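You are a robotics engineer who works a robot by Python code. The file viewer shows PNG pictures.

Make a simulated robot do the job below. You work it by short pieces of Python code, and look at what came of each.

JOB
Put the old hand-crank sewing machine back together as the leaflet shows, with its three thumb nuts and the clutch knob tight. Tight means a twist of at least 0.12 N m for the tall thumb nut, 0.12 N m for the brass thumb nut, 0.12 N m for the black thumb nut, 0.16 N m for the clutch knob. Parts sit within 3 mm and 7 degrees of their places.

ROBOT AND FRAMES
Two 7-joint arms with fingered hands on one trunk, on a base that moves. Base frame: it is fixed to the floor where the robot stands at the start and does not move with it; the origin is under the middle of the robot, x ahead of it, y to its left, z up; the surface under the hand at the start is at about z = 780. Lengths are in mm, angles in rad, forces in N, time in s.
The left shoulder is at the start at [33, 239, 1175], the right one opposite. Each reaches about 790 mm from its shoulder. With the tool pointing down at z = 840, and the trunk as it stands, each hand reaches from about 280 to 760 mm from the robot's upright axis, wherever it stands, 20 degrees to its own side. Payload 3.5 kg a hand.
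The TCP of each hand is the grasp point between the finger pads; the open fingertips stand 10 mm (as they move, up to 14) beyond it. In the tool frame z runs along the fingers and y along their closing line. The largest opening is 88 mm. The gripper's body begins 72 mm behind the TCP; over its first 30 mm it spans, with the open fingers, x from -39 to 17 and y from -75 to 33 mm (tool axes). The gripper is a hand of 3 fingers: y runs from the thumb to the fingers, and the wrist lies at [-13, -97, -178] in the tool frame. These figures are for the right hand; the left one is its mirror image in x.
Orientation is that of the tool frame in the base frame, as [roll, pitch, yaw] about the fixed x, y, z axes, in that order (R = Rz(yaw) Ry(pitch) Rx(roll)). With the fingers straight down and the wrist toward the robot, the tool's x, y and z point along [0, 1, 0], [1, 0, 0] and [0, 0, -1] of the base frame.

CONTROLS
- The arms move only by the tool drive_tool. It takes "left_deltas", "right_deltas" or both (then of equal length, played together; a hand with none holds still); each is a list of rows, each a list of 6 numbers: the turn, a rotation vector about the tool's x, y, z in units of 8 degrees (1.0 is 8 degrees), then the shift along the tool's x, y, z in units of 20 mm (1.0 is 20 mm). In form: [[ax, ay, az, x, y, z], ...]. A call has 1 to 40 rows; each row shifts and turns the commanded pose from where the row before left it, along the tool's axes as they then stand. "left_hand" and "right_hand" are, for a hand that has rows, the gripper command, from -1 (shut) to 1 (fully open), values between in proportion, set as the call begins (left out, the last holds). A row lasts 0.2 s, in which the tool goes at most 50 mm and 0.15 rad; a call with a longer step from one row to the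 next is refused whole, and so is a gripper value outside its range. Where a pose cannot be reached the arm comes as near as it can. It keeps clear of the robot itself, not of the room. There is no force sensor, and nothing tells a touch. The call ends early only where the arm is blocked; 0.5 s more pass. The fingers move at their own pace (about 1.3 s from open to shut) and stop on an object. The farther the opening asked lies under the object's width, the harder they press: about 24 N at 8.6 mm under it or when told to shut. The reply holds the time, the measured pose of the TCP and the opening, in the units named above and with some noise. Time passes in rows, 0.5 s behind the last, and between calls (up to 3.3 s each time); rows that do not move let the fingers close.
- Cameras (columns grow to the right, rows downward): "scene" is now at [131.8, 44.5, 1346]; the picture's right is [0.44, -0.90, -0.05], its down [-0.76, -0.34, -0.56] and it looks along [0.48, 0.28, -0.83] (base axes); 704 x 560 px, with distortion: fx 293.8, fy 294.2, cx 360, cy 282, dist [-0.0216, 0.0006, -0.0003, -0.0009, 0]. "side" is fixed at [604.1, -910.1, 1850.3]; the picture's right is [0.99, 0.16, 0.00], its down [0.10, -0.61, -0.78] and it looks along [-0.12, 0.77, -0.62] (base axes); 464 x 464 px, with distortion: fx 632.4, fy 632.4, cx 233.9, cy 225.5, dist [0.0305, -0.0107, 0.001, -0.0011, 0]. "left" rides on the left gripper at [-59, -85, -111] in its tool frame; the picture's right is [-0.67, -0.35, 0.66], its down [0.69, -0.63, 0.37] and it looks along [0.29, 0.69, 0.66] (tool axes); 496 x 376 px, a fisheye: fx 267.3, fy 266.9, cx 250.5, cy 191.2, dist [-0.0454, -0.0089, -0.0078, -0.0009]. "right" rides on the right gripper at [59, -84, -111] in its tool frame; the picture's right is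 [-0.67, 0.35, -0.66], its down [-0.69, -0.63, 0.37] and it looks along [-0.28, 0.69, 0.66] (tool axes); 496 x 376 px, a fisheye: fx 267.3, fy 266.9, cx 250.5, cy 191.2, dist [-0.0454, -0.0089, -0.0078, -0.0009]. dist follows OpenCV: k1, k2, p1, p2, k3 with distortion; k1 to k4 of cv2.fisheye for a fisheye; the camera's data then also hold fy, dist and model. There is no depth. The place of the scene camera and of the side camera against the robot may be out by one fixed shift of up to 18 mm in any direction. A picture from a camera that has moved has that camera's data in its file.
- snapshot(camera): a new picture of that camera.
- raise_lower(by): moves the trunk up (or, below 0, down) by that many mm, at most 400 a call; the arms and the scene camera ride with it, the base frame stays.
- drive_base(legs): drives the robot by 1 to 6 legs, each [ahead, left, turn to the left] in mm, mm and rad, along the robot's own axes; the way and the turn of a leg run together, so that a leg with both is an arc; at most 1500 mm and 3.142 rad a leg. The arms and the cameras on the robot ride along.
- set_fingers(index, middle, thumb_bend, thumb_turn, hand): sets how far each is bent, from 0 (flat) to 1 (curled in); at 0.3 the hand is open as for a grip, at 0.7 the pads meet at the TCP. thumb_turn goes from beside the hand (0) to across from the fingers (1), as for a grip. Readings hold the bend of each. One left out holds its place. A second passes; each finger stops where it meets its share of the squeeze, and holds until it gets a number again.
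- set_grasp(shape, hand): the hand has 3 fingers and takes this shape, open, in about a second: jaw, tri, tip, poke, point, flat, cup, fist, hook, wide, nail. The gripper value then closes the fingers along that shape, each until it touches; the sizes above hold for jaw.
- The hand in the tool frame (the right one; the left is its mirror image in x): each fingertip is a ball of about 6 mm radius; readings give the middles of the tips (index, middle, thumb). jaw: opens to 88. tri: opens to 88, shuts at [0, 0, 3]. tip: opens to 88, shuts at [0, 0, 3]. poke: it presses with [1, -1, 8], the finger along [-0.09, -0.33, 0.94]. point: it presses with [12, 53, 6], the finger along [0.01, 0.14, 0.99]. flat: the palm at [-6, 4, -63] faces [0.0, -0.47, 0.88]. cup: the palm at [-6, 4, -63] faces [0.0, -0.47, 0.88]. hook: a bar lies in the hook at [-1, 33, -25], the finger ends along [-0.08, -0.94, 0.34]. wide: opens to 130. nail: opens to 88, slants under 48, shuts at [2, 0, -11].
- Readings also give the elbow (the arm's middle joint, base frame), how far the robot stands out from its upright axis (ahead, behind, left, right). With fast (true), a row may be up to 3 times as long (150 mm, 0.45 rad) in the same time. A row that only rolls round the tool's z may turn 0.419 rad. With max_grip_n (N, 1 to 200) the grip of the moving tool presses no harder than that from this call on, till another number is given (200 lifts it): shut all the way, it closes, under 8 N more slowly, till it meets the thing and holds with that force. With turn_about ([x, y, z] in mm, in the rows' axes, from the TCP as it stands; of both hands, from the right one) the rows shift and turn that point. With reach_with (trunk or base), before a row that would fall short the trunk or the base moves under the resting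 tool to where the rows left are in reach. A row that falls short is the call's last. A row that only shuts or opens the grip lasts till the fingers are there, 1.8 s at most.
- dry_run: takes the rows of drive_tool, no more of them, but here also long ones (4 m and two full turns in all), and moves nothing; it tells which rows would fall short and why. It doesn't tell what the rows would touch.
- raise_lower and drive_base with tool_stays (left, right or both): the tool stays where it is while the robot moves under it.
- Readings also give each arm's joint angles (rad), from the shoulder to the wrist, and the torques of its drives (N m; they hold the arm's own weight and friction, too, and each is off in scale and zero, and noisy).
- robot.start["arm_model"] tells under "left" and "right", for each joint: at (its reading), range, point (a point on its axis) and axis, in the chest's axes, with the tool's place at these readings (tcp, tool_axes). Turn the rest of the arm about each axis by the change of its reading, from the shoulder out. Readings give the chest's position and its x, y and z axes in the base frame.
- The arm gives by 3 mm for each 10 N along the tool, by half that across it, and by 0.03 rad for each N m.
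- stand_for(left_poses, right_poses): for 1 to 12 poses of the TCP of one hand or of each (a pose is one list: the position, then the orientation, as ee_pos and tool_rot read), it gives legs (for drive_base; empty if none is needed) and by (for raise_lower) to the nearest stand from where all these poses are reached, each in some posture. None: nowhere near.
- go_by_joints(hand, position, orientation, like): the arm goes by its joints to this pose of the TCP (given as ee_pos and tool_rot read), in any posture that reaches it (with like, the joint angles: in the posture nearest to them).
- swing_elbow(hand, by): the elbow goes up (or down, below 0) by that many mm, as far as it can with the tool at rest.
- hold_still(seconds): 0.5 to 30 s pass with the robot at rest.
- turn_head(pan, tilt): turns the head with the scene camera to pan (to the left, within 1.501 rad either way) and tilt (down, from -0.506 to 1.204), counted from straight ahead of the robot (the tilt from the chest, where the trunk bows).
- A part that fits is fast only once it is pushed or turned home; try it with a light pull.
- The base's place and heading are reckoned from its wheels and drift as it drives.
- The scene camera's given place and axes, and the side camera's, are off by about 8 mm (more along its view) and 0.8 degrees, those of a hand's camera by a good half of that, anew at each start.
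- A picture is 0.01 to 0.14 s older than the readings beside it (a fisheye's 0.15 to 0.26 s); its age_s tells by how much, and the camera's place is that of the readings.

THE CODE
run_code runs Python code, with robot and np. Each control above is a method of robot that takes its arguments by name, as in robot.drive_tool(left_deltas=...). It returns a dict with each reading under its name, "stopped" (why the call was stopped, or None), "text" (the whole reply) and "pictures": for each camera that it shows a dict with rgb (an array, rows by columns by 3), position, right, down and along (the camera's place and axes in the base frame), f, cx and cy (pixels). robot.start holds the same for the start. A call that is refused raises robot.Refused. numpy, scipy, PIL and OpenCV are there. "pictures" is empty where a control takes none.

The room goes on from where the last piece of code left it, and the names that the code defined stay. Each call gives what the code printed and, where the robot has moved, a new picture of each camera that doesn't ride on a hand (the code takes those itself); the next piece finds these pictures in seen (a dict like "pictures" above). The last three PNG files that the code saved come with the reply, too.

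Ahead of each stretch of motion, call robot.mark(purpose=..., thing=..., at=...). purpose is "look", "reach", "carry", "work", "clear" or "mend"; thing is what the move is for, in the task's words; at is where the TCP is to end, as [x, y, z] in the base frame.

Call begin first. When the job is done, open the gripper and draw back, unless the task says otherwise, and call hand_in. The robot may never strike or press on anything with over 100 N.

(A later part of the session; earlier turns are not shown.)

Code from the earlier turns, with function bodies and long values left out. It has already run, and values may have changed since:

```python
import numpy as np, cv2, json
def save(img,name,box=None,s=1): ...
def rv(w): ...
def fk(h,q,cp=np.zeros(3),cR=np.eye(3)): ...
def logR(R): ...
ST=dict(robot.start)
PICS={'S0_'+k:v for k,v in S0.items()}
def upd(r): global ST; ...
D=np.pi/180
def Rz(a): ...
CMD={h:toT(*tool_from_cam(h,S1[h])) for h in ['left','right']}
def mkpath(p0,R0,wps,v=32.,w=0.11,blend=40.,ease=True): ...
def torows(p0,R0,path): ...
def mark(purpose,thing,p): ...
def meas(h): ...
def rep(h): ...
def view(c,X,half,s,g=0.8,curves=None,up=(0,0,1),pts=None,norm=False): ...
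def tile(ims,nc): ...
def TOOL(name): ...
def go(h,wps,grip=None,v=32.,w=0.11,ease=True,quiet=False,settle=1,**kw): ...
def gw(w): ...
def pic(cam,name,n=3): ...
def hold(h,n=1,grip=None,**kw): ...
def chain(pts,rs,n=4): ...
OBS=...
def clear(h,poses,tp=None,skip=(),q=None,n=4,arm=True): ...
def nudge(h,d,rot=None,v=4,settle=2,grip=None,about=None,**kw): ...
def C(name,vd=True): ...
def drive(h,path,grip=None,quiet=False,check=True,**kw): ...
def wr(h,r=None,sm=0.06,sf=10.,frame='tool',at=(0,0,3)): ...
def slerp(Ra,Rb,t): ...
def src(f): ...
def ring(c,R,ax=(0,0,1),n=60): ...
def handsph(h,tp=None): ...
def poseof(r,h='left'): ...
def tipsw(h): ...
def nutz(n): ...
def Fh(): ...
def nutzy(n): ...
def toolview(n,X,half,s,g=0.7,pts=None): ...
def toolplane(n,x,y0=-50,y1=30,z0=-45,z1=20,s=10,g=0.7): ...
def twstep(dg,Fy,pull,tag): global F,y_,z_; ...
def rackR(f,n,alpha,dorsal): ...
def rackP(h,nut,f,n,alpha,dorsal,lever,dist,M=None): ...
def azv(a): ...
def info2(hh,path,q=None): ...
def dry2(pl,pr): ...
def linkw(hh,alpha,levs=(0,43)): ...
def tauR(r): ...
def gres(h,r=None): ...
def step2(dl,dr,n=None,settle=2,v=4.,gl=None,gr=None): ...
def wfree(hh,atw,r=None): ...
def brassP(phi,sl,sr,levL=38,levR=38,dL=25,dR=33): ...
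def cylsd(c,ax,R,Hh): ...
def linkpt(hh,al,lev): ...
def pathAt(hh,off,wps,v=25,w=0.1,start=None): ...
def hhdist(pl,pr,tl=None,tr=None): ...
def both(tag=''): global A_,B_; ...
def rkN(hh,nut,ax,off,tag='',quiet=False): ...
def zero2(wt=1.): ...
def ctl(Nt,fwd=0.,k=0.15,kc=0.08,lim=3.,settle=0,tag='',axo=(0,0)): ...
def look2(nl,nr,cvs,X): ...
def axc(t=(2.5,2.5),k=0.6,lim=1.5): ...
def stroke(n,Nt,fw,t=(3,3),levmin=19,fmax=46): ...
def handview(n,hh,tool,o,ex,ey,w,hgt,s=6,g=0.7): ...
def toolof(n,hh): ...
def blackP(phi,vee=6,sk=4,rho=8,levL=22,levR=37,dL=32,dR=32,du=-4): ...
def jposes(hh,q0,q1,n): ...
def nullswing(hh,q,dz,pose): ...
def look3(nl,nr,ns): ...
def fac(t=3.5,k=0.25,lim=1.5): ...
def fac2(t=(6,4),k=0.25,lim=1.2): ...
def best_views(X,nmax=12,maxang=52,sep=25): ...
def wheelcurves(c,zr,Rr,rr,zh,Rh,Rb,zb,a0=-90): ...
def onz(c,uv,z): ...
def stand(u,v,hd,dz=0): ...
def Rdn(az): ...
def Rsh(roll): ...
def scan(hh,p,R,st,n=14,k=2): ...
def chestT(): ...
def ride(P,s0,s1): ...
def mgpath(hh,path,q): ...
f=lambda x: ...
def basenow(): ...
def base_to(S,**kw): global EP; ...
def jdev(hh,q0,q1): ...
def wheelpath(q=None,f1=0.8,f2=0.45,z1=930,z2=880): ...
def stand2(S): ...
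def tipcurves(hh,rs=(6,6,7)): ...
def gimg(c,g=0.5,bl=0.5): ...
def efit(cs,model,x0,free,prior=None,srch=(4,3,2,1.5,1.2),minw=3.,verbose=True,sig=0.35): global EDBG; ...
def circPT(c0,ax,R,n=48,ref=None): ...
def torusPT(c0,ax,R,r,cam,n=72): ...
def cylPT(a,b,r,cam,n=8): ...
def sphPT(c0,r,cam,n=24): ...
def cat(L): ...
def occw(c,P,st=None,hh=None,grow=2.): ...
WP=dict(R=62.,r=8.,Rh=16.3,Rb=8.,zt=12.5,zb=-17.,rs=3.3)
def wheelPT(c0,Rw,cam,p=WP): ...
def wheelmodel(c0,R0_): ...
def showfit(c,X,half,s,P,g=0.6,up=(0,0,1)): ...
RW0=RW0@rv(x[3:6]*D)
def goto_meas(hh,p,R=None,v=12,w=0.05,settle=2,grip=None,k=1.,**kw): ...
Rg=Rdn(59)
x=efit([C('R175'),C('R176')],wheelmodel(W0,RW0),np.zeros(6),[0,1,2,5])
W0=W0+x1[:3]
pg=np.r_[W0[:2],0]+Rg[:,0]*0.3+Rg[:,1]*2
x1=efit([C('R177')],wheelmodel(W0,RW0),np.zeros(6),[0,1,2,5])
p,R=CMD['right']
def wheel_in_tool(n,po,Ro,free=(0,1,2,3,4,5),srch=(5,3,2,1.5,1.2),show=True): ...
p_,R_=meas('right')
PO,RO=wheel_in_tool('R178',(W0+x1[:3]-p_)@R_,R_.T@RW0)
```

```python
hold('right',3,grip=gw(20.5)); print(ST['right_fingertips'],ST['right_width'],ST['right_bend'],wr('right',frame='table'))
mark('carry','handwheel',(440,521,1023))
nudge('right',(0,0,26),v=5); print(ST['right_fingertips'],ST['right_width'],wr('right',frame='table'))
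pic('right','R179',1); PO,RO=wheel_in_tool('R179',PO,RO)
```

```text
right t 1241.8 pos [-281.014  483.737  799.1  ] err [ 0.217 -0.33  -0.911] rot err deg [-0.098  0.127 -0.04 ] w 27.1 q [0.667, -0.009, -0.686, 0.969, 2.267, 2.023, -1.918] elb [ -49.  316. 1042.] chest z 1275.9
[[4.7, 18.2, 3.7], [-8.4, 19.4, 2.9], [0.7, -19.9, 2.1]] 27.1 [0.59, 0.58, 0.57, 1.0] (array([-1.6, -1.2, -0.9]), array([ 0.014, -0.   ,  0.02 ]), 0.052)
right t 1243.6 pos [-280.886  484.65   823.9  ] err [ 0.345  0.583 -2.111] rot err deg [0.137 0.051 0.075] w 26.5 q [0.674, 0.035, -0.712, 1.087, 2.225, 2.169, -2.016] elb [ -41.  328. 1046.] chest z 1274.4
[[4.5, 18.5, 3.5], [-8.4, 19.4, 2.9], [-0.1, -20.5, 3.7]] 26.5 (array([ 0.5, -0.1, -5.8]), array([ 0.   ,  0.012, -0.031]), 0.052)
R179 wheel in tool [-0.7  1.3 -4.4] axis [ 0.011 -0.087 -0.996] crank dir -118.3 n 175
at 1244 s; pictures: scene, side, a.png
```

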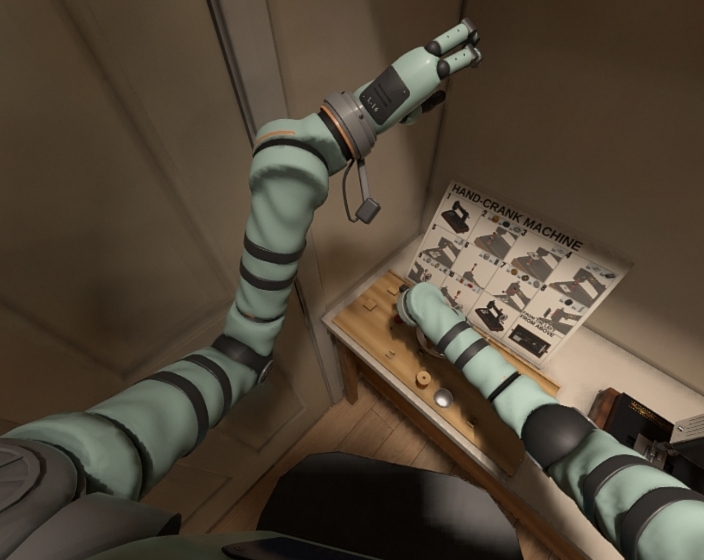

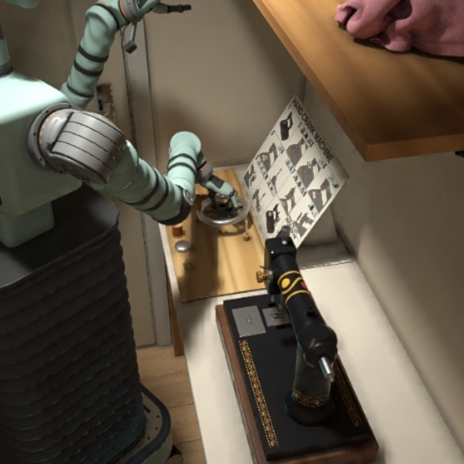

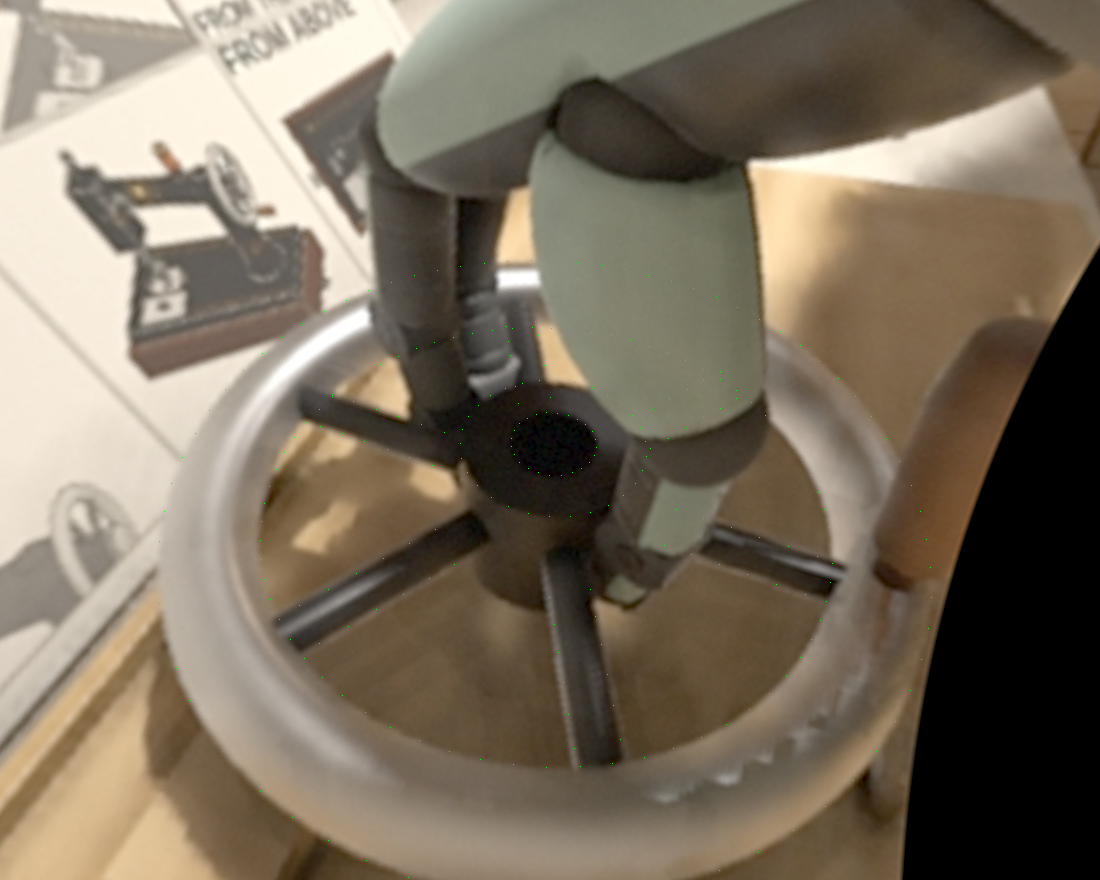

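```python
upd(robot.hold_still(seconds=1.5)); print(ST['right_fingertips'],ST['right_width'],wr('right',frame='table'))
pic('right','R180',1); PO,RO=wheel_in_tool('R180',PO,RO)
```

```text
[[4.5, 18.5, 3.5], [-8.4, 19.4, 2.9], [-0.6, -18.8, 2.6]] 26.3 (array([ 0.1,  0.1, -6.4]), array([ 0.01 , -0.001, -0.026]), 0.052)
R180 wheel in tool [-0.7  1.5 -4.3] axis [ 0.022 -0.091 -0.996] crank dir -117.8 n 173
at 1245 s; pictures: scene, side, a.png
```

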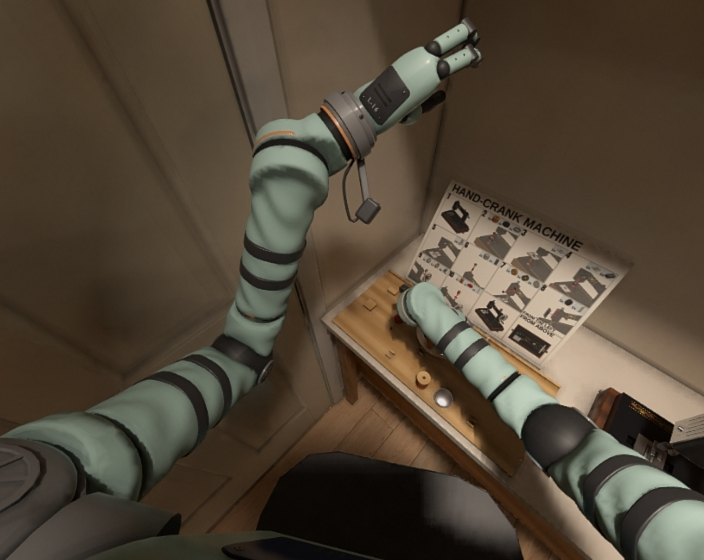

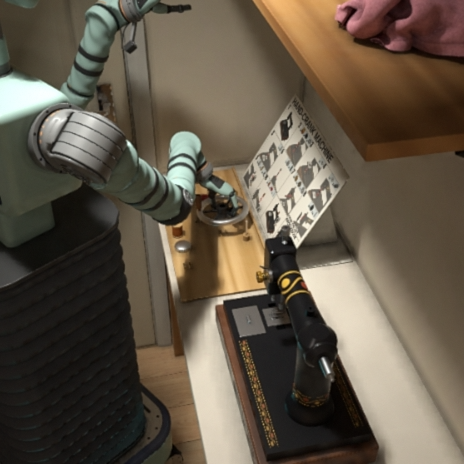

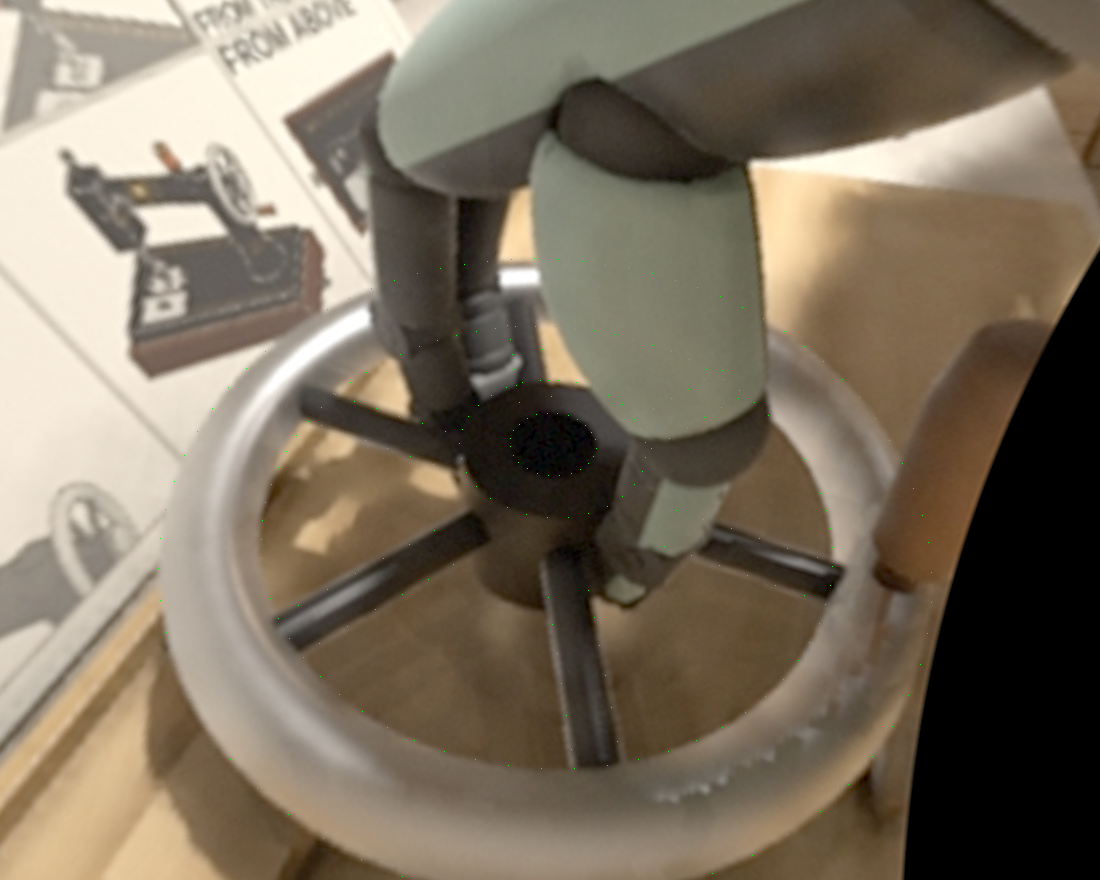

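```python
def Rcarry(az,tilt,cd=-118.):
    """tool orientation: z tilted up from straight down toward azimuth az, crank (tool direction cd) on the low side"""
    k=np.array([np.cos(cd*D),np.sin(cd*D),0]); Rb=np.c_[k,np.cross([0,0,1.],k),[0,0,1.]]
    z=azv(az)*np.sin(tilt*D)+np.array([0,0,-np.cos(tilt*D)]); kk=-azv(az)*np.cos(tilt*D)+np.array([0,0,-np.sin(tilt*D)])
    return np.c_[kk,np.cross(z,kk),z]@Rb.T
print(np.linalg.norm(logR(Rcarry(87,0).T@CMD['right'][1]))/D, Rcarry(180,90).round(2))
Sn=basenow(); SPL=(230,20,0)
def wheelpts(P): 
    p,R=P; c0=p+R@PO; Rw=R@RO; S=[np.r_[q,8.2] for q in circPT(c0,Rw[:,2],61.75,24)[0]]+[np.r_[c0-Rw[:,2]*5,17]]+[np.r_[c0+Rw[:,0]*61+Rw[:,2]*t,10] for t in(20,35,50)]
    return np.array(S)
def wclear(path,skip=('wheel','crank'),n=4):
    best={}
    for i,P in enumerate(path):
        S=wheelpts(P)
        for k,f in OBS.items():
            if k in skip: continue
            d=(f(S[:,:3])-S[:,3]).min()
            if k not in best or d<best[k][0]: best[k]=(round(float(d),1),i)
    print('wheel clear',sorted(best.items(),key=lambda x:x[1][0])[:n])
for relaz,rel in((135,(150,380,1010)),(120,(130,400,1010)),(110,(150,400,1010))):
    T_=ride((np.array(rel,float),Rcarry(relaz,90)),(0,0,0),Sn)
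    path=mkpath(*CMD['right'],[((-280,482,865),Rcarry(88,12)),((-262,475,930),Rcarry(100,55)),((-225,460,985),Rcarry((100+relaz+34)/2,85)),T_],v=12,w=0.05)
    print(relaz,T_[0].round(),len(path)); q1=info2('right',path); wclear(path); clear('right',path,skip=('wheel','crank'),n=3)
    print(robot.dry_run(right_deltas=torows(*CMD['right'],path[::2]+[path[-1]]))['text'][:200].split('\n')[0])
```

```text
0.3916106849462654 [[-0.    0.   -1.  ]
 [-0.88  0.47  0.  ]
 [ 0.47  0.88 -0.  ]]
135 [-179.  425. 1010.] 50
right 50 ok True [ 0.93  0.85 -2.09  1.8   0.76  2.3  -0.97] mg 0.29 (row 17, q6) maxdq 0.05 elb [ 123.  463. 1150.] wr [-11. 357. 918.]
wheel clear [('tray', (22.8, 0)), ('spin', (23.7, 0)), ('table', (27.8, 0)), ('spool', (39.6, 0))]
clear: [('head', (22.0, 'forearm', 40)), ('plate', (24.6, 'forearm', 40)), ('tallnut', (24.9, 'forearm', 46))] | IK fail [] q end [ 0.93   0.853 -2.086  1.803  0.763  2.301 -0.966] mg 0.29
every row is in reach
120 [-207.  430. 1010.] 46
right 46 ok True [ 0.83  0.74 -1.91  1.79  0.83  2.37 -1.25] mg 0.29 (row 17, q6) maxdq 0.05 elb [ 107.  445. 1115.] wr [-62. 321. 918.]
wheel clear [('tray', (22.7, 0)), ('spin', (23.7, 0)), ('table', (27.7, 0)), ('spool', (39.6, 0))]
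clear: [('head', (22.2, 'forearm', 42)), ('plate', (24.7, 'forearm', 42)), ('tray', (31.2, 'index', 0))] | IK fail [] q end [ 0.832  0.744 -1.906  1.793  0.83   2.37  -1.254] mg 0.29
every row is in reach
110 [-191.  441. 1010.] 43
right 43 ok True [ 0.72  0.75 -1.78  1.8   0.78  2.43 -1.42] mg 0.29 (row 17, q6) maxdq 0.05 elb [ 124.  430. 1096.] wr [-67. 309. 918.]
wheel clear [('tray', (22.7, 0)), ('spin', (23.7, 0)), ('table', (27.7, 0)), ('spool', (39.6, 0))]
clear: [('head', (21.6, 'forearm', 42)), ('plate', (26.0, 'forearm', 42)), ('tray', (31.2, 'index', 0))] | IK fail [] q end [ 0.723  0.745 -1.777  1.805  0.78   2.427 -1.417] mg 0.29
every row is in reach
at 1245 s; pictures: scene, side
```

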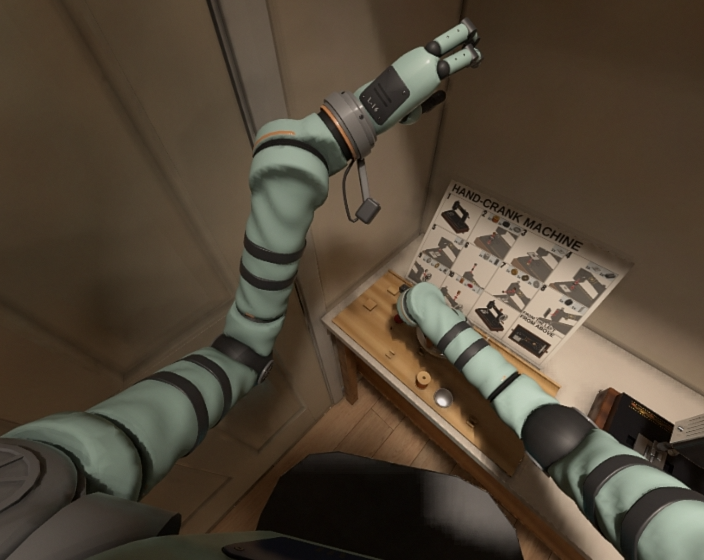

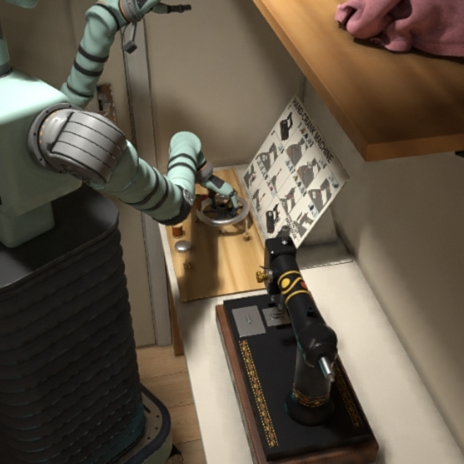

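```python
T_=ride((np.array((50,410,990.)),Rcarry(105,90)),(0,0,0),Sn); print(T_[0].round())
full=mkpath(*CMD['right'],[((-282,480,850),Rcarry(88,14)),((-282,470,895),Rcarry(98,55)),((-282,430,950),Rcarry(120,86)),T_],v=11,w=0.045)
q1=info2('right',full); wclear(full); clear('right',full,skip=('wheel','crank'),n=3)
pa=mkpath(*CMD['right'],[((-282,480,850),Rcarry(88,14)),((-282,470,895),Rcarry(98,55))],v=11,w=0.045)
drive('right',pa+[pa[-1]]); print(ST['right_fingertips'],ST['right_width'],wr('right',frame='table'))
pic('right','R181',1); PO,RO=wheel_in_tool('R181',PO,RO,srch=(7,5,3,2,1.5,1.2))
```

```text
[-279.  394.  990.]
right 47 ok True [ 0.67  0.39 -1.65  1.54  0.82  2.38 -1.53] mg 0.38 (row 25, q6) maxdq 0.05 elb [  47.  376. 1043.] wr [-168.  251.  898.]
wheel clear [('tray', (21.4, 0)), ('spin', (23.8, 0)), ('table', (26.4, 0)), ('spool', (38.6, 3))]
clear: [('tray', (29.9, 'index', 0)), ('table', (34.9, 'index', 0)), ('spin', (48.1, 'middle', 0))] | IK fail [] q end [ 0.667  0.392 -1.653  1.54   0.82   2.38  -1.532] mg 0.38
right t 1250.3 pos [-283.615  471.364  894.4  ] err [-1.615  1.364 -0.6  ] rot err deg [0.209 0.214 0.019] w 25.0 q [0.616, 0.07, -1.243, 1.147, 1.319, 2.477, -1.824] elb [ -23.  310. 1026.] chest z 1274.7
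[[3.5, 18.2, 3.0], [-10.2, 18.6, 2.9], [0.5, -22.1, 3.2]] 25.0 (array([ 1. , -1.4, -5.6]), array([ 0.009, -0.002, -0.032]), 0.051)
R181 wheel in tool [-2.9 -1.3 -2.3] axis [-0.004 -0.14  -0.99 ] crank dir -119.3 n 162
at 1250 s; pictures: scene, side, a.png
```

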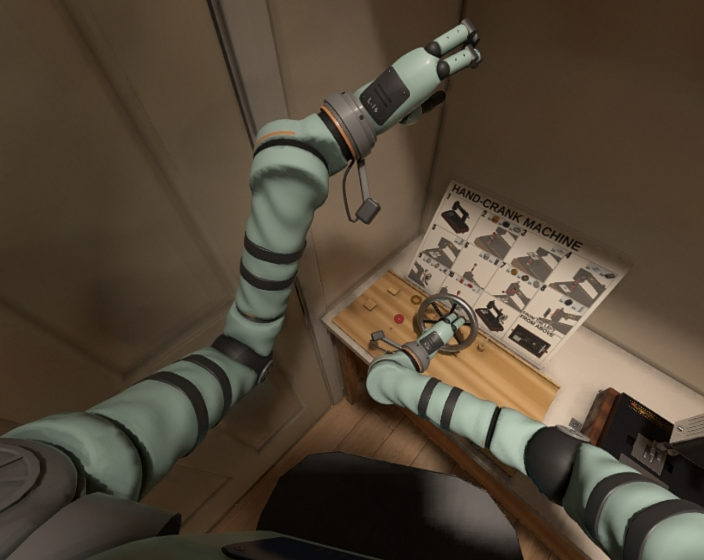

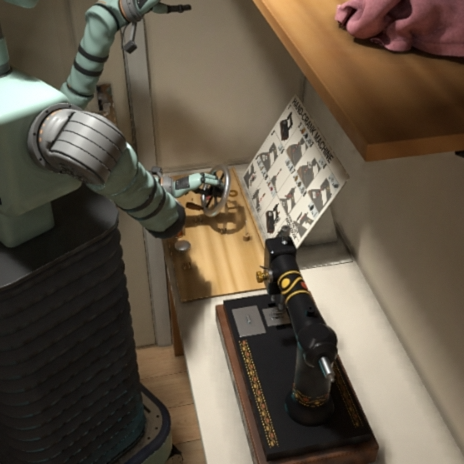

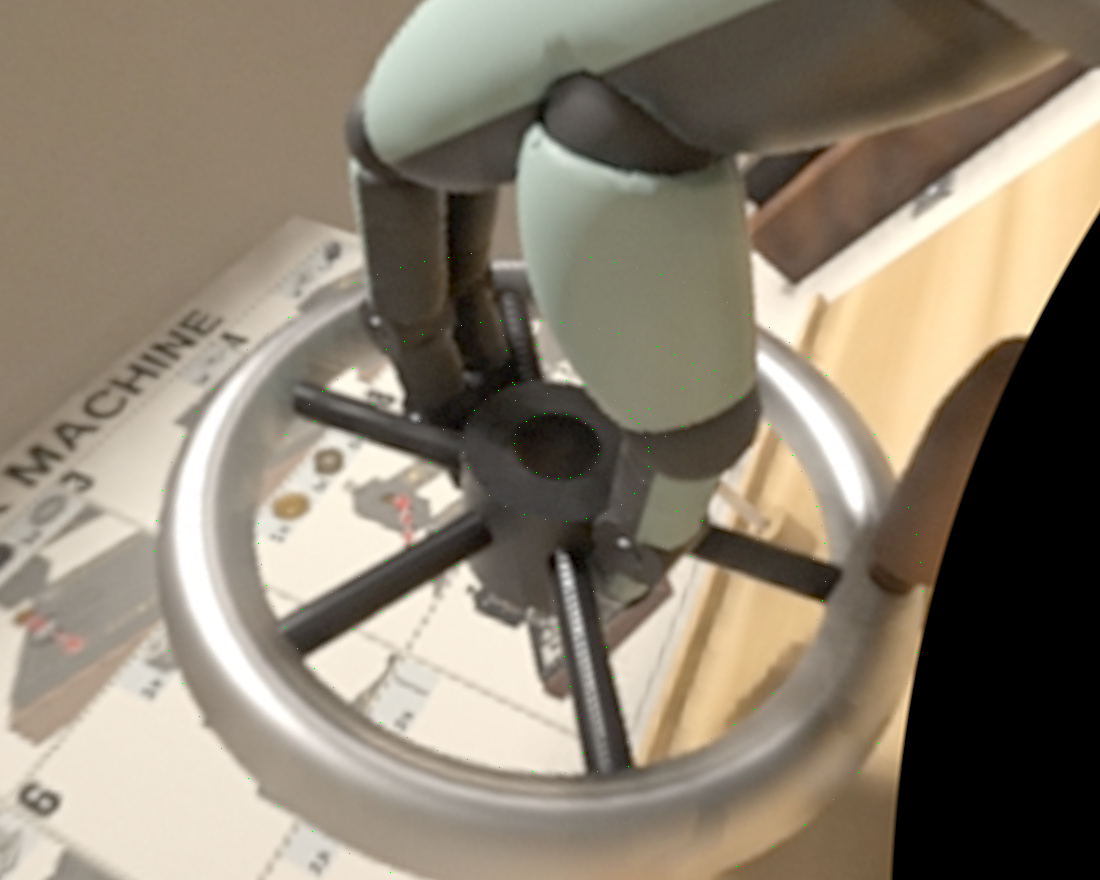

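```python
T_=ride((np.array((50,405,975.)),Rcarry(105,92,-88)),(0,0,0),Sn); print(T_[0].round())
pa=mkpath(*CMD['right'],[((-282,445,925),Rcarry(112,84,-92)),T_],v=11,w=0.045)
q1=info2('right',pa); wclear(pa); clear('right',pa,skip=('wheel','crank'),n=3)
drive('right',pa+[pa[-1]]); print(ST['right_fingertips'],ST['right_width'],wr('right',frame='table'))
pic('right','R182',1); PO,RO=wheel_in_tool('R182',PO,RO,srch=(7,5,3,2,1.5,1.2))
```

```text
[-276.  389.  975.]
right 31 ok True [ 0.71  0.47 -1.76  1.48  0.77  2.18 -1.73] mg 0.39 (row 0, q6) maxdq 0.04 elb [  59.  394. 1057.] wr [-134.  287.  872.]
wheel clear [('spool', (29.7, 6)), ('tray', (43.8, 0)), ('table', (48.8, 0)), ('spin', (71.5, 0))]
clear: [('spool', (24.0, 'flange', 17)), ('table', (31.4, 'wrist', 18)), ('tray', (37.3, 'wrist', 18))] | IK fail [] q end [ 0.71   0.465 -1.76   1.476  0.77   2.184 -1.727] mg 0.39
right t 1257.5 pos [-275.289  390.307  974.   ] err [ 1.082  0.821 -1.   ] rot err deg [ 0.119  0.038 -0.304] w 26.0 q [0.707, 0.468, -1.761, 1.475, 0.756, 2.196, -1.737] elb [  59.  392. 1058.] chest z 1274.8
[[4.1, 17.1, 1.8], [-9.0, 18.6, 3.0], [0.5, -22.1, 3.2]] 26.0 (array([ 1.4, -0.4, -6.7]), array([ 0.005, -0.   ,  0.039]), 0.05)
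R182 wheel in tool [-1.5 -2.4 -4.6] axis [ 0.099 -0.168 -0.981] crank dir -118.3 n 150
at 1257 s; pictures: scene, side, a.png
```

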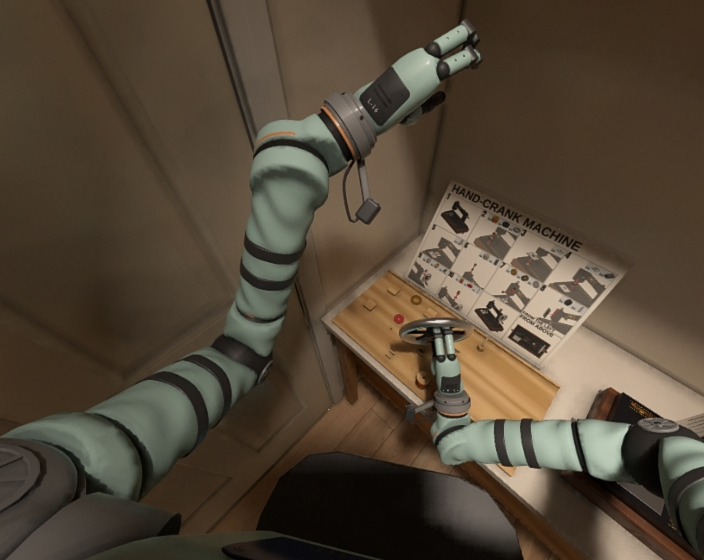

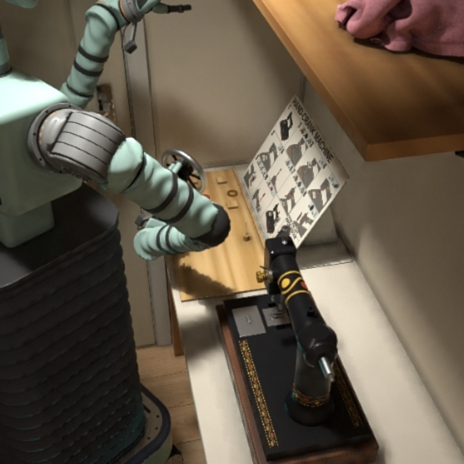

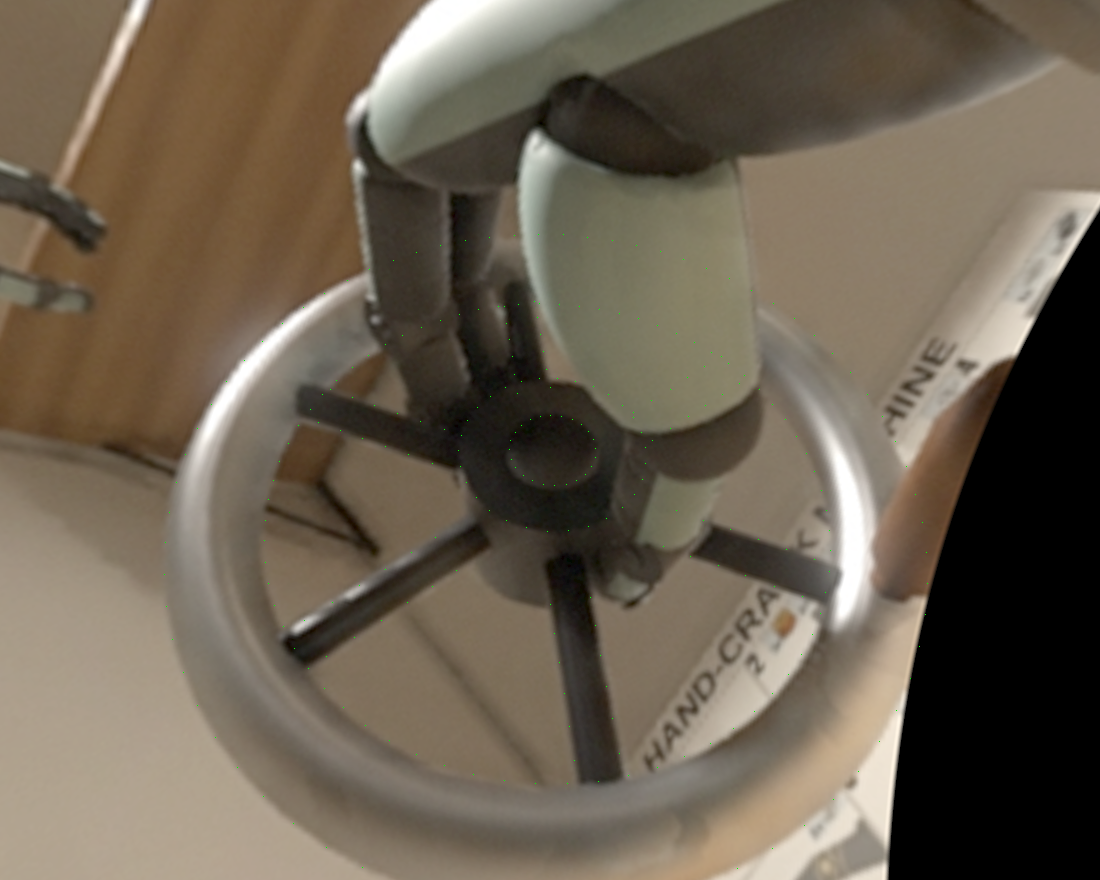

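```python
def shaftcv(v,z,segs): 
    cv=[]
    for u0,u1,r in segs: cv+=[ring(np.array([u0,v,z]),r,(1,0,0)),ring(np.array([u1,v,z]),r,(1,0,0))]
    return cv
sc_=shaftcv(521,1023,[(412,452,7.5),(452,465,4)])
ims=[]
for n in ['S52','S54','S59','D6','L336','L164']:
    im=view(n,(440,521,1023),45,5,0.6,sc_); cv2.putText(im,n+str(C(n)['position'].round()),(4,16),0,.5,(255,0,0),1); ims.append(im)
save(tile(ims,3),'a.png')
```

```text
at 1257 s; pictures: a.png
```

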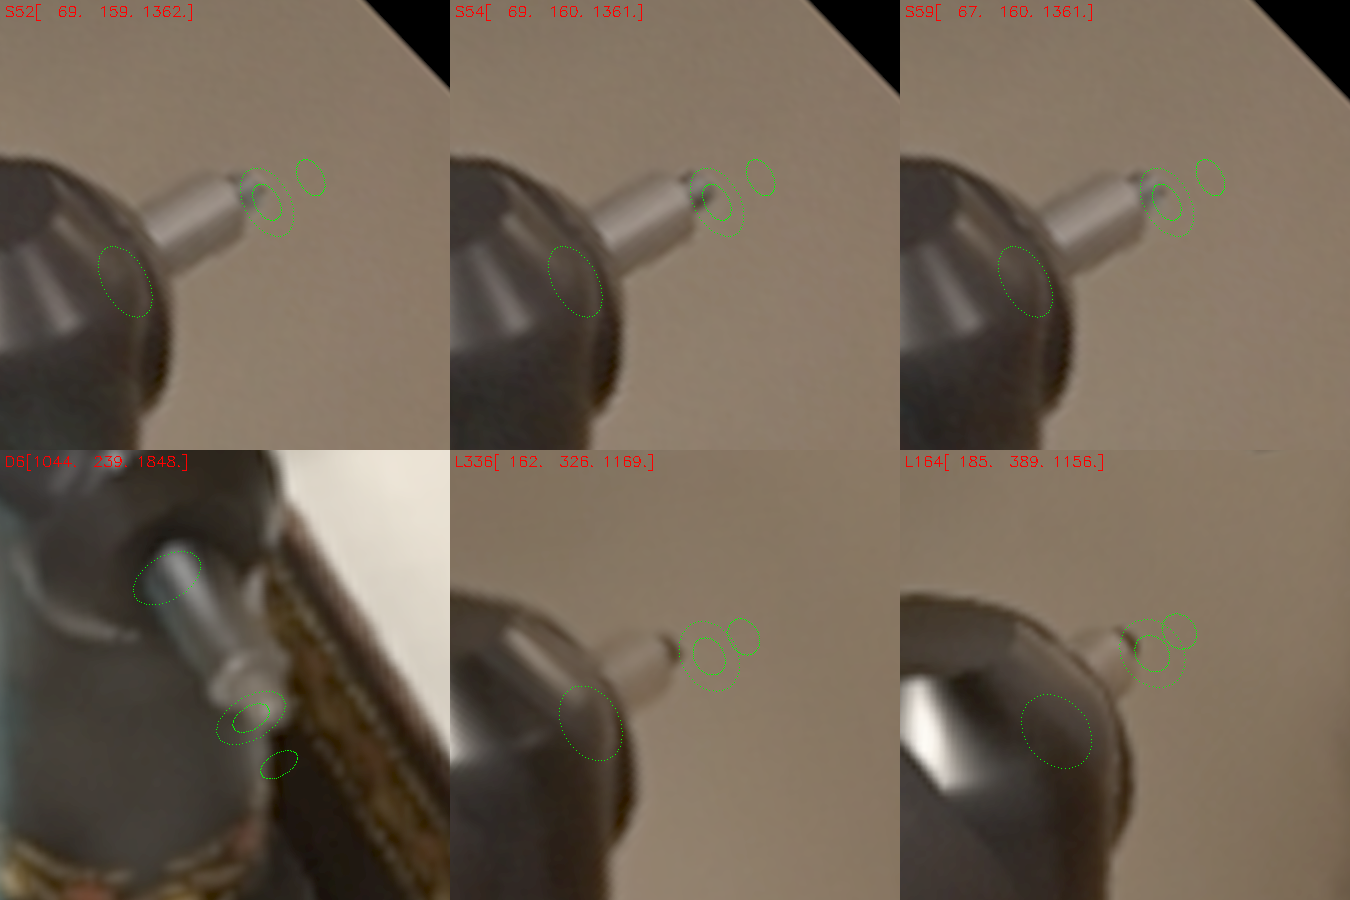

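```python
SH=np.array([443,523.5,1025.5])
OBS['shaft']=cylsd((428,523.5,1025.5),(1,0,0),7.5,23)
def arc(S0,S1,n=12):
    th=(S1[2]-S0[2])*D; d=np.array(S1[:2])-np.array(S0[:2]); out=[]
    for t in np.linspace(0,1,n+1):
        a=(t-1)*th/2; k=t*np.sinc(t*th/2/np.pi)/np.sinc(th/2/np.pi); out.append((*(np.array(S0[:2])+k*(Rz(a)[:2,:2]@d)),S0[2]+t*(S1[2]-S0[2])))
    return out
def sweep(S1,held=None,skip=('wheel','crank')):
    S0=basenow(); pts=[];lab=[]
    for hh in CMD:
        S,L=handsph(hh); p,R=meas(hh); P=S[:,:3]@R.T+p; cp,cR=chestT(); jp=fk(hh,ST[hh+'_joint angles'],cp,cR)[2]
        A=np.array(list(chain([jp[5],jp[3]],[45,58],8))+list(chain([jp[3],jp[1]],[58,65],6))); pts+=[np.c_[P,S[:,3]],A]; lab+=[hh[0]+':'+l for l in L]+[hh[0]+':arm']*len(A)
    if held is not None: pts.append(held); lab+=['held']*len(held)
    S=np.vstack(pts); best={}
    for i,s in enumerate(arc(S0,S1)):
        Q=Rz((s[2]-S0[2])*D); P=(S[:,:3]-[S0[0],S0[1],0])@Q.T+[s[0],s[1],0]
        for k,f in OBS.items():
            if k in skip: continue
            d=f(P)-S[:,3]; j=d.argmin()
            if k not in best or d[j]<best[k][0]: best[k]=(round(float(d[j])),lab[j],i)
    print(S1,'sweep',sorted(best.items(),key=lambda x:x[1][0])[:4])
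def Rwheel(po,Ro,cd=-90.):
    """tool orientation that puts the wheel's axis along +u with tool direction cd straight down"""
    a=Ro[:,2]; k=np.array([np.cos(cd*D),np.sin(cd*D),0]); k-=a*(a@k); k/=np.linalg.norm(k)
    return np.c_[[0,0,-1.],np.cross([1.,0,0],[0,0,-1.]),[1.,0,0]]@np.c_[k,np.cross(a,k),a].T
Rp=Rwheel(PO,RO); print(Rp.round(2))
Sn=basenow(); qn=np.array(ST['right_joint angles']); C0=dict(CMD)
for S in((250,0,0),(300,0,0),(350,10,0),(300,10,-10),(350,0,10)):
    CH=None; sweep(S,wheelpts(CMD['right']))
    for dz in(0,-100):
        st=stand2(S) if dz==0 else stand(*S,0); CH=st; P1=ride(C0['right'],Sn,S)
        cen=lambda u:np.array([u,SH[1],SH[2]])-Rp@PO
        path=mkpath(*P1,[((490,440,1020),slerp(P1[1],Rp,0.75)),(cen(485),Rp),(cen(426),None)],v=15,w=0.08); m,j,q2,e=mgpath('right',path,qn); print('   dz',dz,'mg %.2f q%d'%(m,j),q2.round(2),e.round())
        CH=None
```

```text
[[ 0.1  -0.17 -0.98]
 [-0.99 -0.   -0.1 ]
 [ 0.02  0.99 -0.17]]
(250, 0, 0) sweep [('brassnut', (20, 'held', 9)), ('tenstud', (22, 'held', 9)), ('head', (23, 'held', 7)), ('guide', (23, 'held', 8))]
   dz 0 mg -1.00 q6 [ 0.91  0.45 -0.67  0.29 -1.06  2.35  0.37] [ 520.  307. 1144.]
   dz -100 mg 0.27 q3 [ 1.49  0.83 -2.22  0.99  0.2   2.37 -0.06] [ 623.  339. 1153.]
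(300, 0, 0) sweep [('brassnut', (9, 'held', 8)), ('tenstud', (12, 'held', 8)), ('head', (18, 'held', 7)), ('guide', (20, 'held', 7))]
   dz 0 mg -1.00 q4 [ 1.05  0.27 -0.8   0.06 -1.16  2.58  0.12] [ 593.  287. 1117.]
   dz -100 mg 0.25 q3 [ 1.54  0.76 -2.26  1.06  0.35  2.24 -0.05] [ 651.  350. 1162.]
(350, 10, 0) sweep [('brassnut', (7, 'held', 8)), ('guide', (8, 'held', 7)), ('head', (9, 'held', 6)), ('tenstud', (10, 'held', 8))]
   dz 0 mg -1.00 q3 [ 1.08  0.21 -2.54  0.1   0.61  2.48  0.09] [ 604.  311. 1131.]
   dz -100 mg 0.24 q3 [ 1.6   0.7  -2.29  1.17  0.48  2.12 -0.08] [ 679.  369. 1172.]
(300, 10, -10) sweep [('head', (1, 'held', 6)), ('brassnut', (2, 'held', 7)), ('discs', (6, 'held', 7)), ('plate', (6, 'held', 6))]
   dz 0 mg -1.00 q3 [ 0.95  0.3  -0.68  0.46 -0.95  2.04  0.58] [ 569.  277. 1147.]
   dz -100 mg 0.26 q3 [ 1.54  0.49 -2.24  0.81  0.36  2.28  0.07] [ 633.  325. 1135.]
(350, 0, 10) sweep [('brassnut', (17, 'held', 8)), ('tenstud', (22, 'held', 8)), ('head', (25, 'held', 7)), ('discs', (26, 'held', 8))]
   dz 0 mg 0.22 q3 [ 1.19  0.58 -2.35  0.69  0.4   2.43 -0.21] [ 628.  358. 1172.]
   dz -100 mg 0.24 q3 [ 1.57  0.96 -2.29  1.34  0.44  2.11 -0.16] [ 686.  390. 1186.]
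at 1257 s; pictures: none, as the robot has not moved
```

```python
SPL=(335,-8,10); sweep(SPL,wheelpts(CMD['right']))
base_to(SPL); print(ST['right_fingertips'],ST['right_width'])
pic('right','R183',1); PO,RO=wheel_in_tool('R183',PO,RO,srch=(7,5,3,2,1.5,1.2)); rep('right'); rep('left')
```

```text
(335, -8, 10) sweep [('brassnut', (25, 'held', 8)), ('tenstud', (26, 'r:arm', 3)), ('handle', (29, 'l:arm', 0)), ('head', (31, 'held', 7))]
leg -192.3 -385.7 -0.418
base [339.7  11.2   9.8] None
[[5.0, 16.6, 2.7], [-9.0, 18.6, 3.0], [0.5, -22.1, 3.2]] 26.4
R183 wheel in tool [-0.6 -1.4 -3.5] axis [ 0.1   -0.167 -0.981] crank dir -119.6 n 158
right t 1260.7 pos [317.155 414.231 973.   ] err [0. 0. 0.] rot err deg [0. 0. 0.] w 26.4 q [0.705, 0.466, -1.761, 1.471, 0.756, 2.196, -1.733] elb [ 626.  279. 1060.] chest z 1275.2
left t 1260.7 pos [ 250.83   487.518 1360.8  ] err [0. 0. 0.] rot err deg [0. 0. 0.] w 37.0 q [0.73, 0.131, -0.131, 2.112, 1.026, -0.827, -0.49] elb [  50.  207. 1064.] chest z 1275.2
at 1261 s; pictures: scene, side, a.png
```

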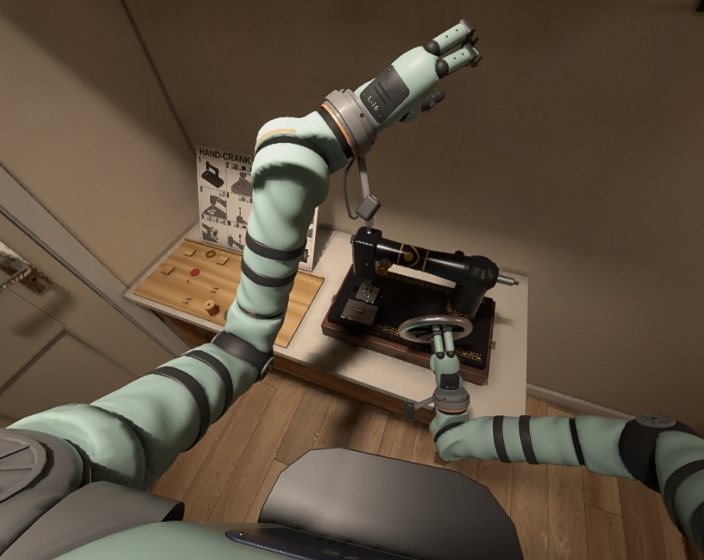

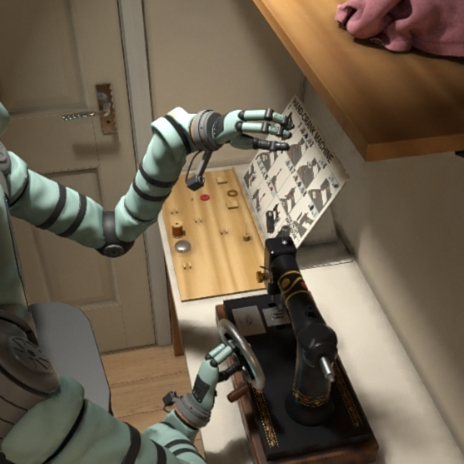

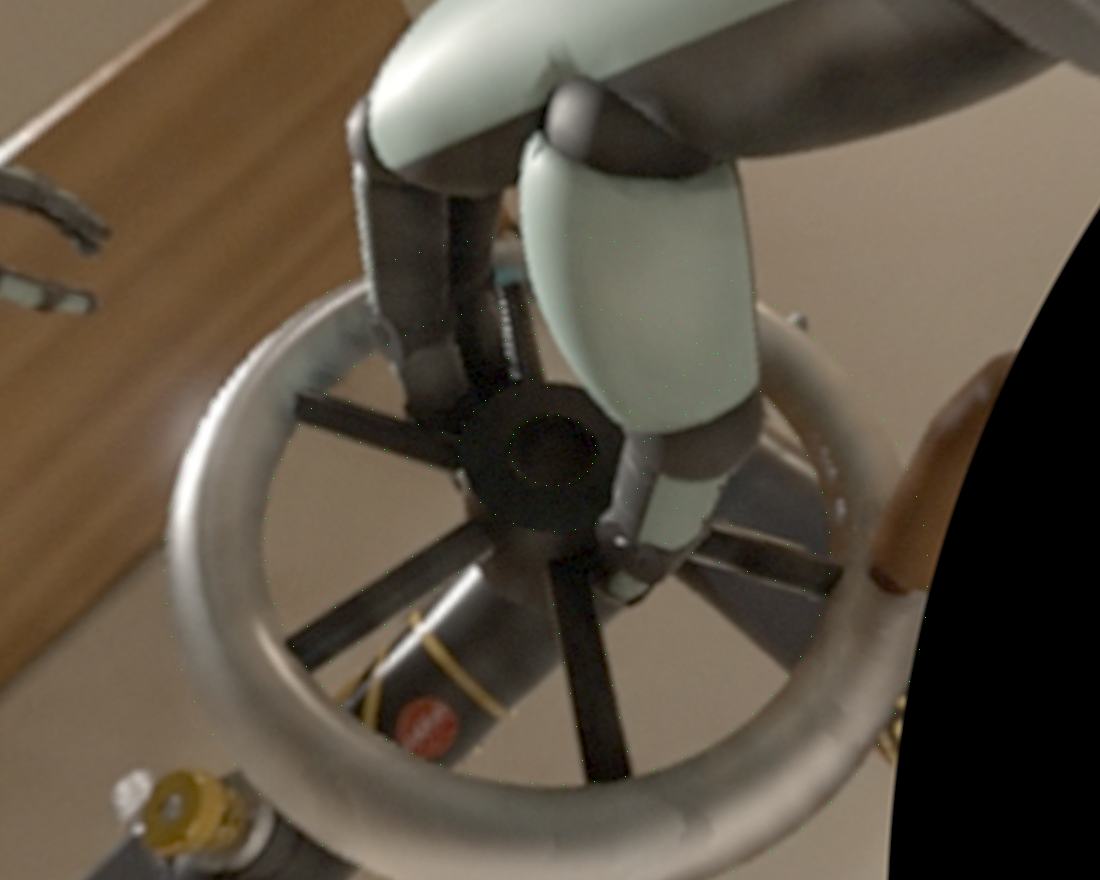

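```python
upd(robot.raise_lower(by=-110,tool_stays='right'))
for hh in CMD: CMD[hh]=meas(hh); rep(hh)
print(ST['right_fingertips'],ST['right_width'],chestT()[0])
pic('right','R184',1); PO,RO=wheel_in_tool('R184',PO,RO,show=False); pic('scene','S62',3); pic('side','D8',3); pic('left','L379',1)
sc_=shaftcv(523.5,1025.5,[(409,443,7.3),(443,451,4.5)])
ims=[]
for n in ['S62','R184','D8','L379']:
    im=view(n,(432,523,1025),45,5.5,0.6,sc_); cv2.putText(im,n+str(C(n)['position'].round()),(4,16),0,.5,(255,0,0),1); ims.append(im)
save(tile(ims,2),'a.png')
```

```text
left t 1263.1 pos [ 250.911  488.021 1252.   ] err [0. 0. 0.] rot err deg [0. 0. 0.] w 37.0 q [0.876, 0.482, -0.319, 2.232, 0.667, -0.661, 0.049] elb [-44. 235. 988.] chest z 1164.0
right t 1263.1 pos [316.85  414.558 974.2  ] err [0. 0. 0.] rot err deg [0. 0. 0.] w 26.5 q [0.859, 0.677, -1.67, 2.014, 0.848, 2.047, -1.99] elb [662. 327. 983.] chest z 1164.0
[[5.0, 16.6, 2.7], [-9.0, 18.6, 3.0], [0.5, -22.1, 3.2]] 26.5 [ 334.619   17.99  1164.   ]
R184 wheel in tool [ 2.5 -3.7 -5.2] axis [ 0.112 -0.163 -0.98 ] crank dir -118.7 n 164
at 1263 s; pictures: scene, side, a.png
```

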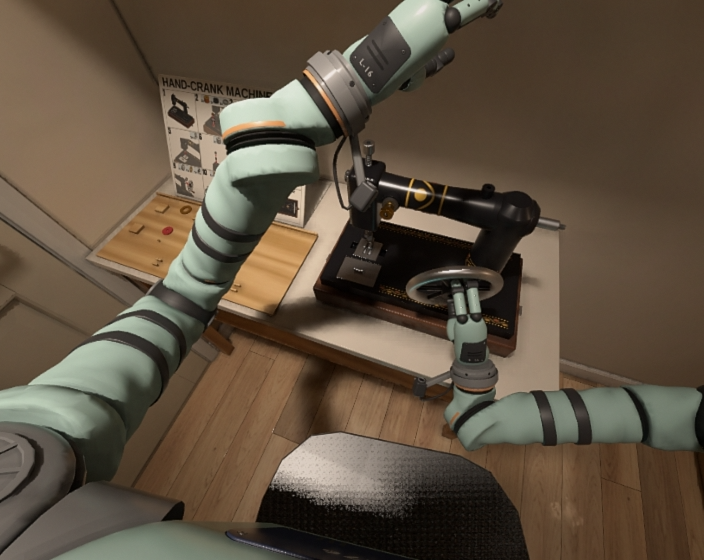

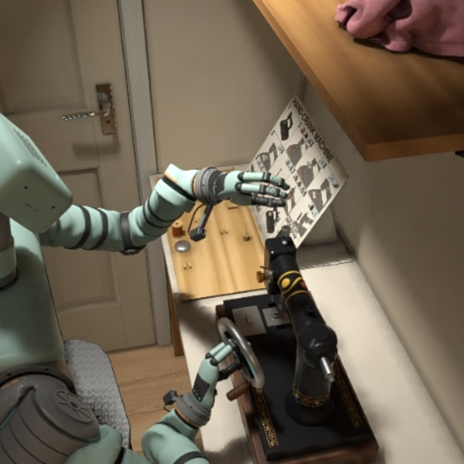

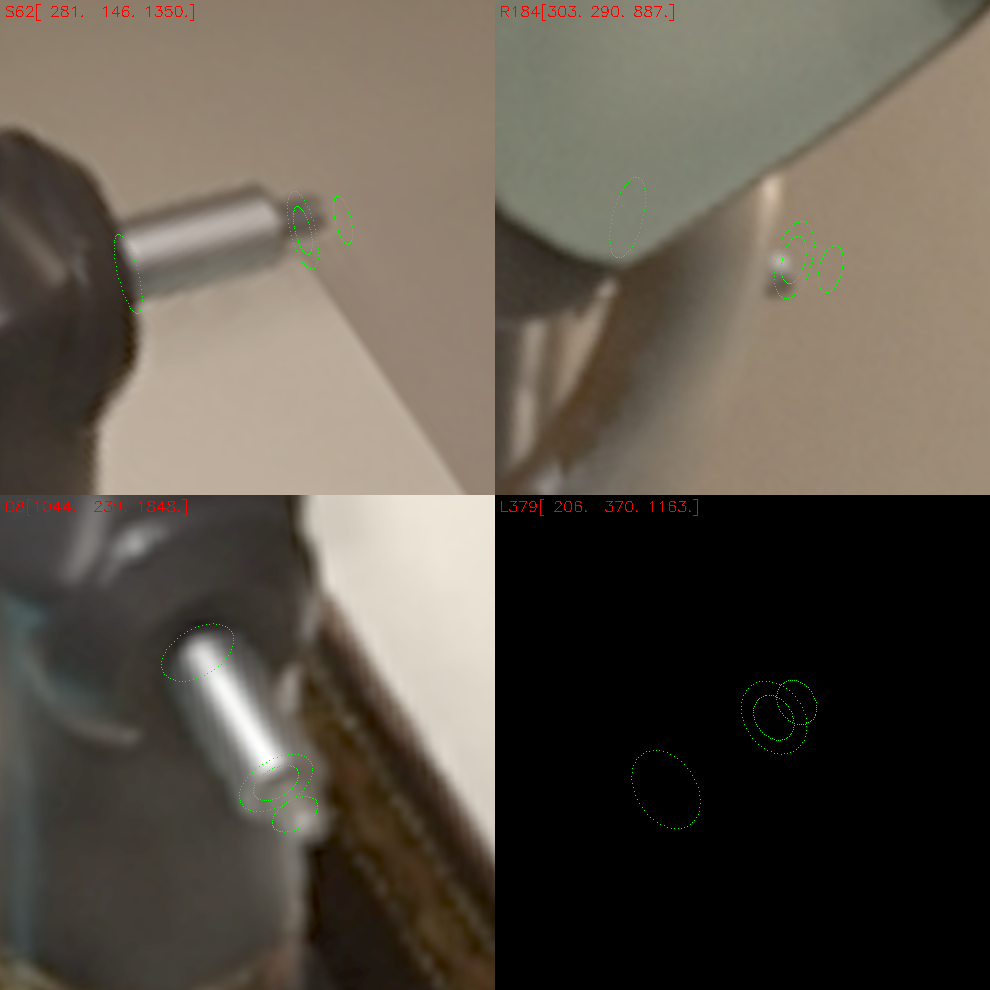

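```python
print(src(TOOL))
def toolof(n,hh): return TOOL(n) if PICS[n]['cam']==hh else poseof(PICS[n]['st'],hh)
for n in('R182','R183','R184'): PO,RO=wheel_in_tool(n,PO,RO,show=False)
Rp=Rwheel(PO,RO); SH=np.array([438,524,1026.])
cen=lambda u:np.array([u,SH[1],SH[2]])-Rp@PO
P1=CMD['right']
path=mkpath(*P1,[((410,410,1005),slerp(P1[1],Rp,0.4)),((495,445,1022),slerp(P1[1],Rp,0.85)),(cen(496)-[0,12,0],Rp),(cen(488),Rp)],v=12,w=0.045)
q1=info2('right',path); wclear(path); clear('right',path,skip=('wheel','crank'),n=3); info2('right',mkpath(*path[-1],[(cen(420),None)],v=10),q1)
```

```text
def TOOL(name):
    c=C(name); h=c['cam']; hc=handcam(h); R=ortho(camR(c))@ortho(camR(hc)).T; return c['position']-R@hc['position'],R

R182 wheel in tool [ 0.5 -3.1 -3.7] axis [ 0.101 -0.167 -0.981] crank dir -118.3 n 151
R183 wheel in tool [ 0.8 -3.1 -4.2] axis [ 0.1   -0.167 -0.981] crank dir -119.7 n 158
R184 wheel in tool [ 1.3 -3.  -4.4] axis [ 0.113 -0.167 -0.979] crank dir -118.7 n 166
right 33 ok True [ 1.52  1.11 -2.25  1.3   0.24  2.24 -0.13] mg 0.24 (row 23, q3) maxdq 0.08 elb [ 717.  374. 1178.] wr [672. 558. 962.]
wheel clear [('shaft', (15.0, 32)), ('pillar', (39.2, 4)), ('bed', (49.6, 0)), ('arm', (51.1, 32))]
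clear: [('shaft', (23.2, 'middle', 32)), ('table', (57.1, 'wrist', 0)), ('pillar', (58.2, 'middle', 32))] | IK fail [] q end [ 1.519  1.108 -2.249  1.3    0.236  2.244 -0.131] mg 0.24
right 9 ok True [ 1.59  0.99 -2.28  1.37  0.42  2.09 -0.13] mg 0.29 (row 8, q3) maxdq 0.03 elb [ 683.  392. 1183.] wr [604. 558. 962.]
at 1263 s; pictures: none, as the robot has not moved
```

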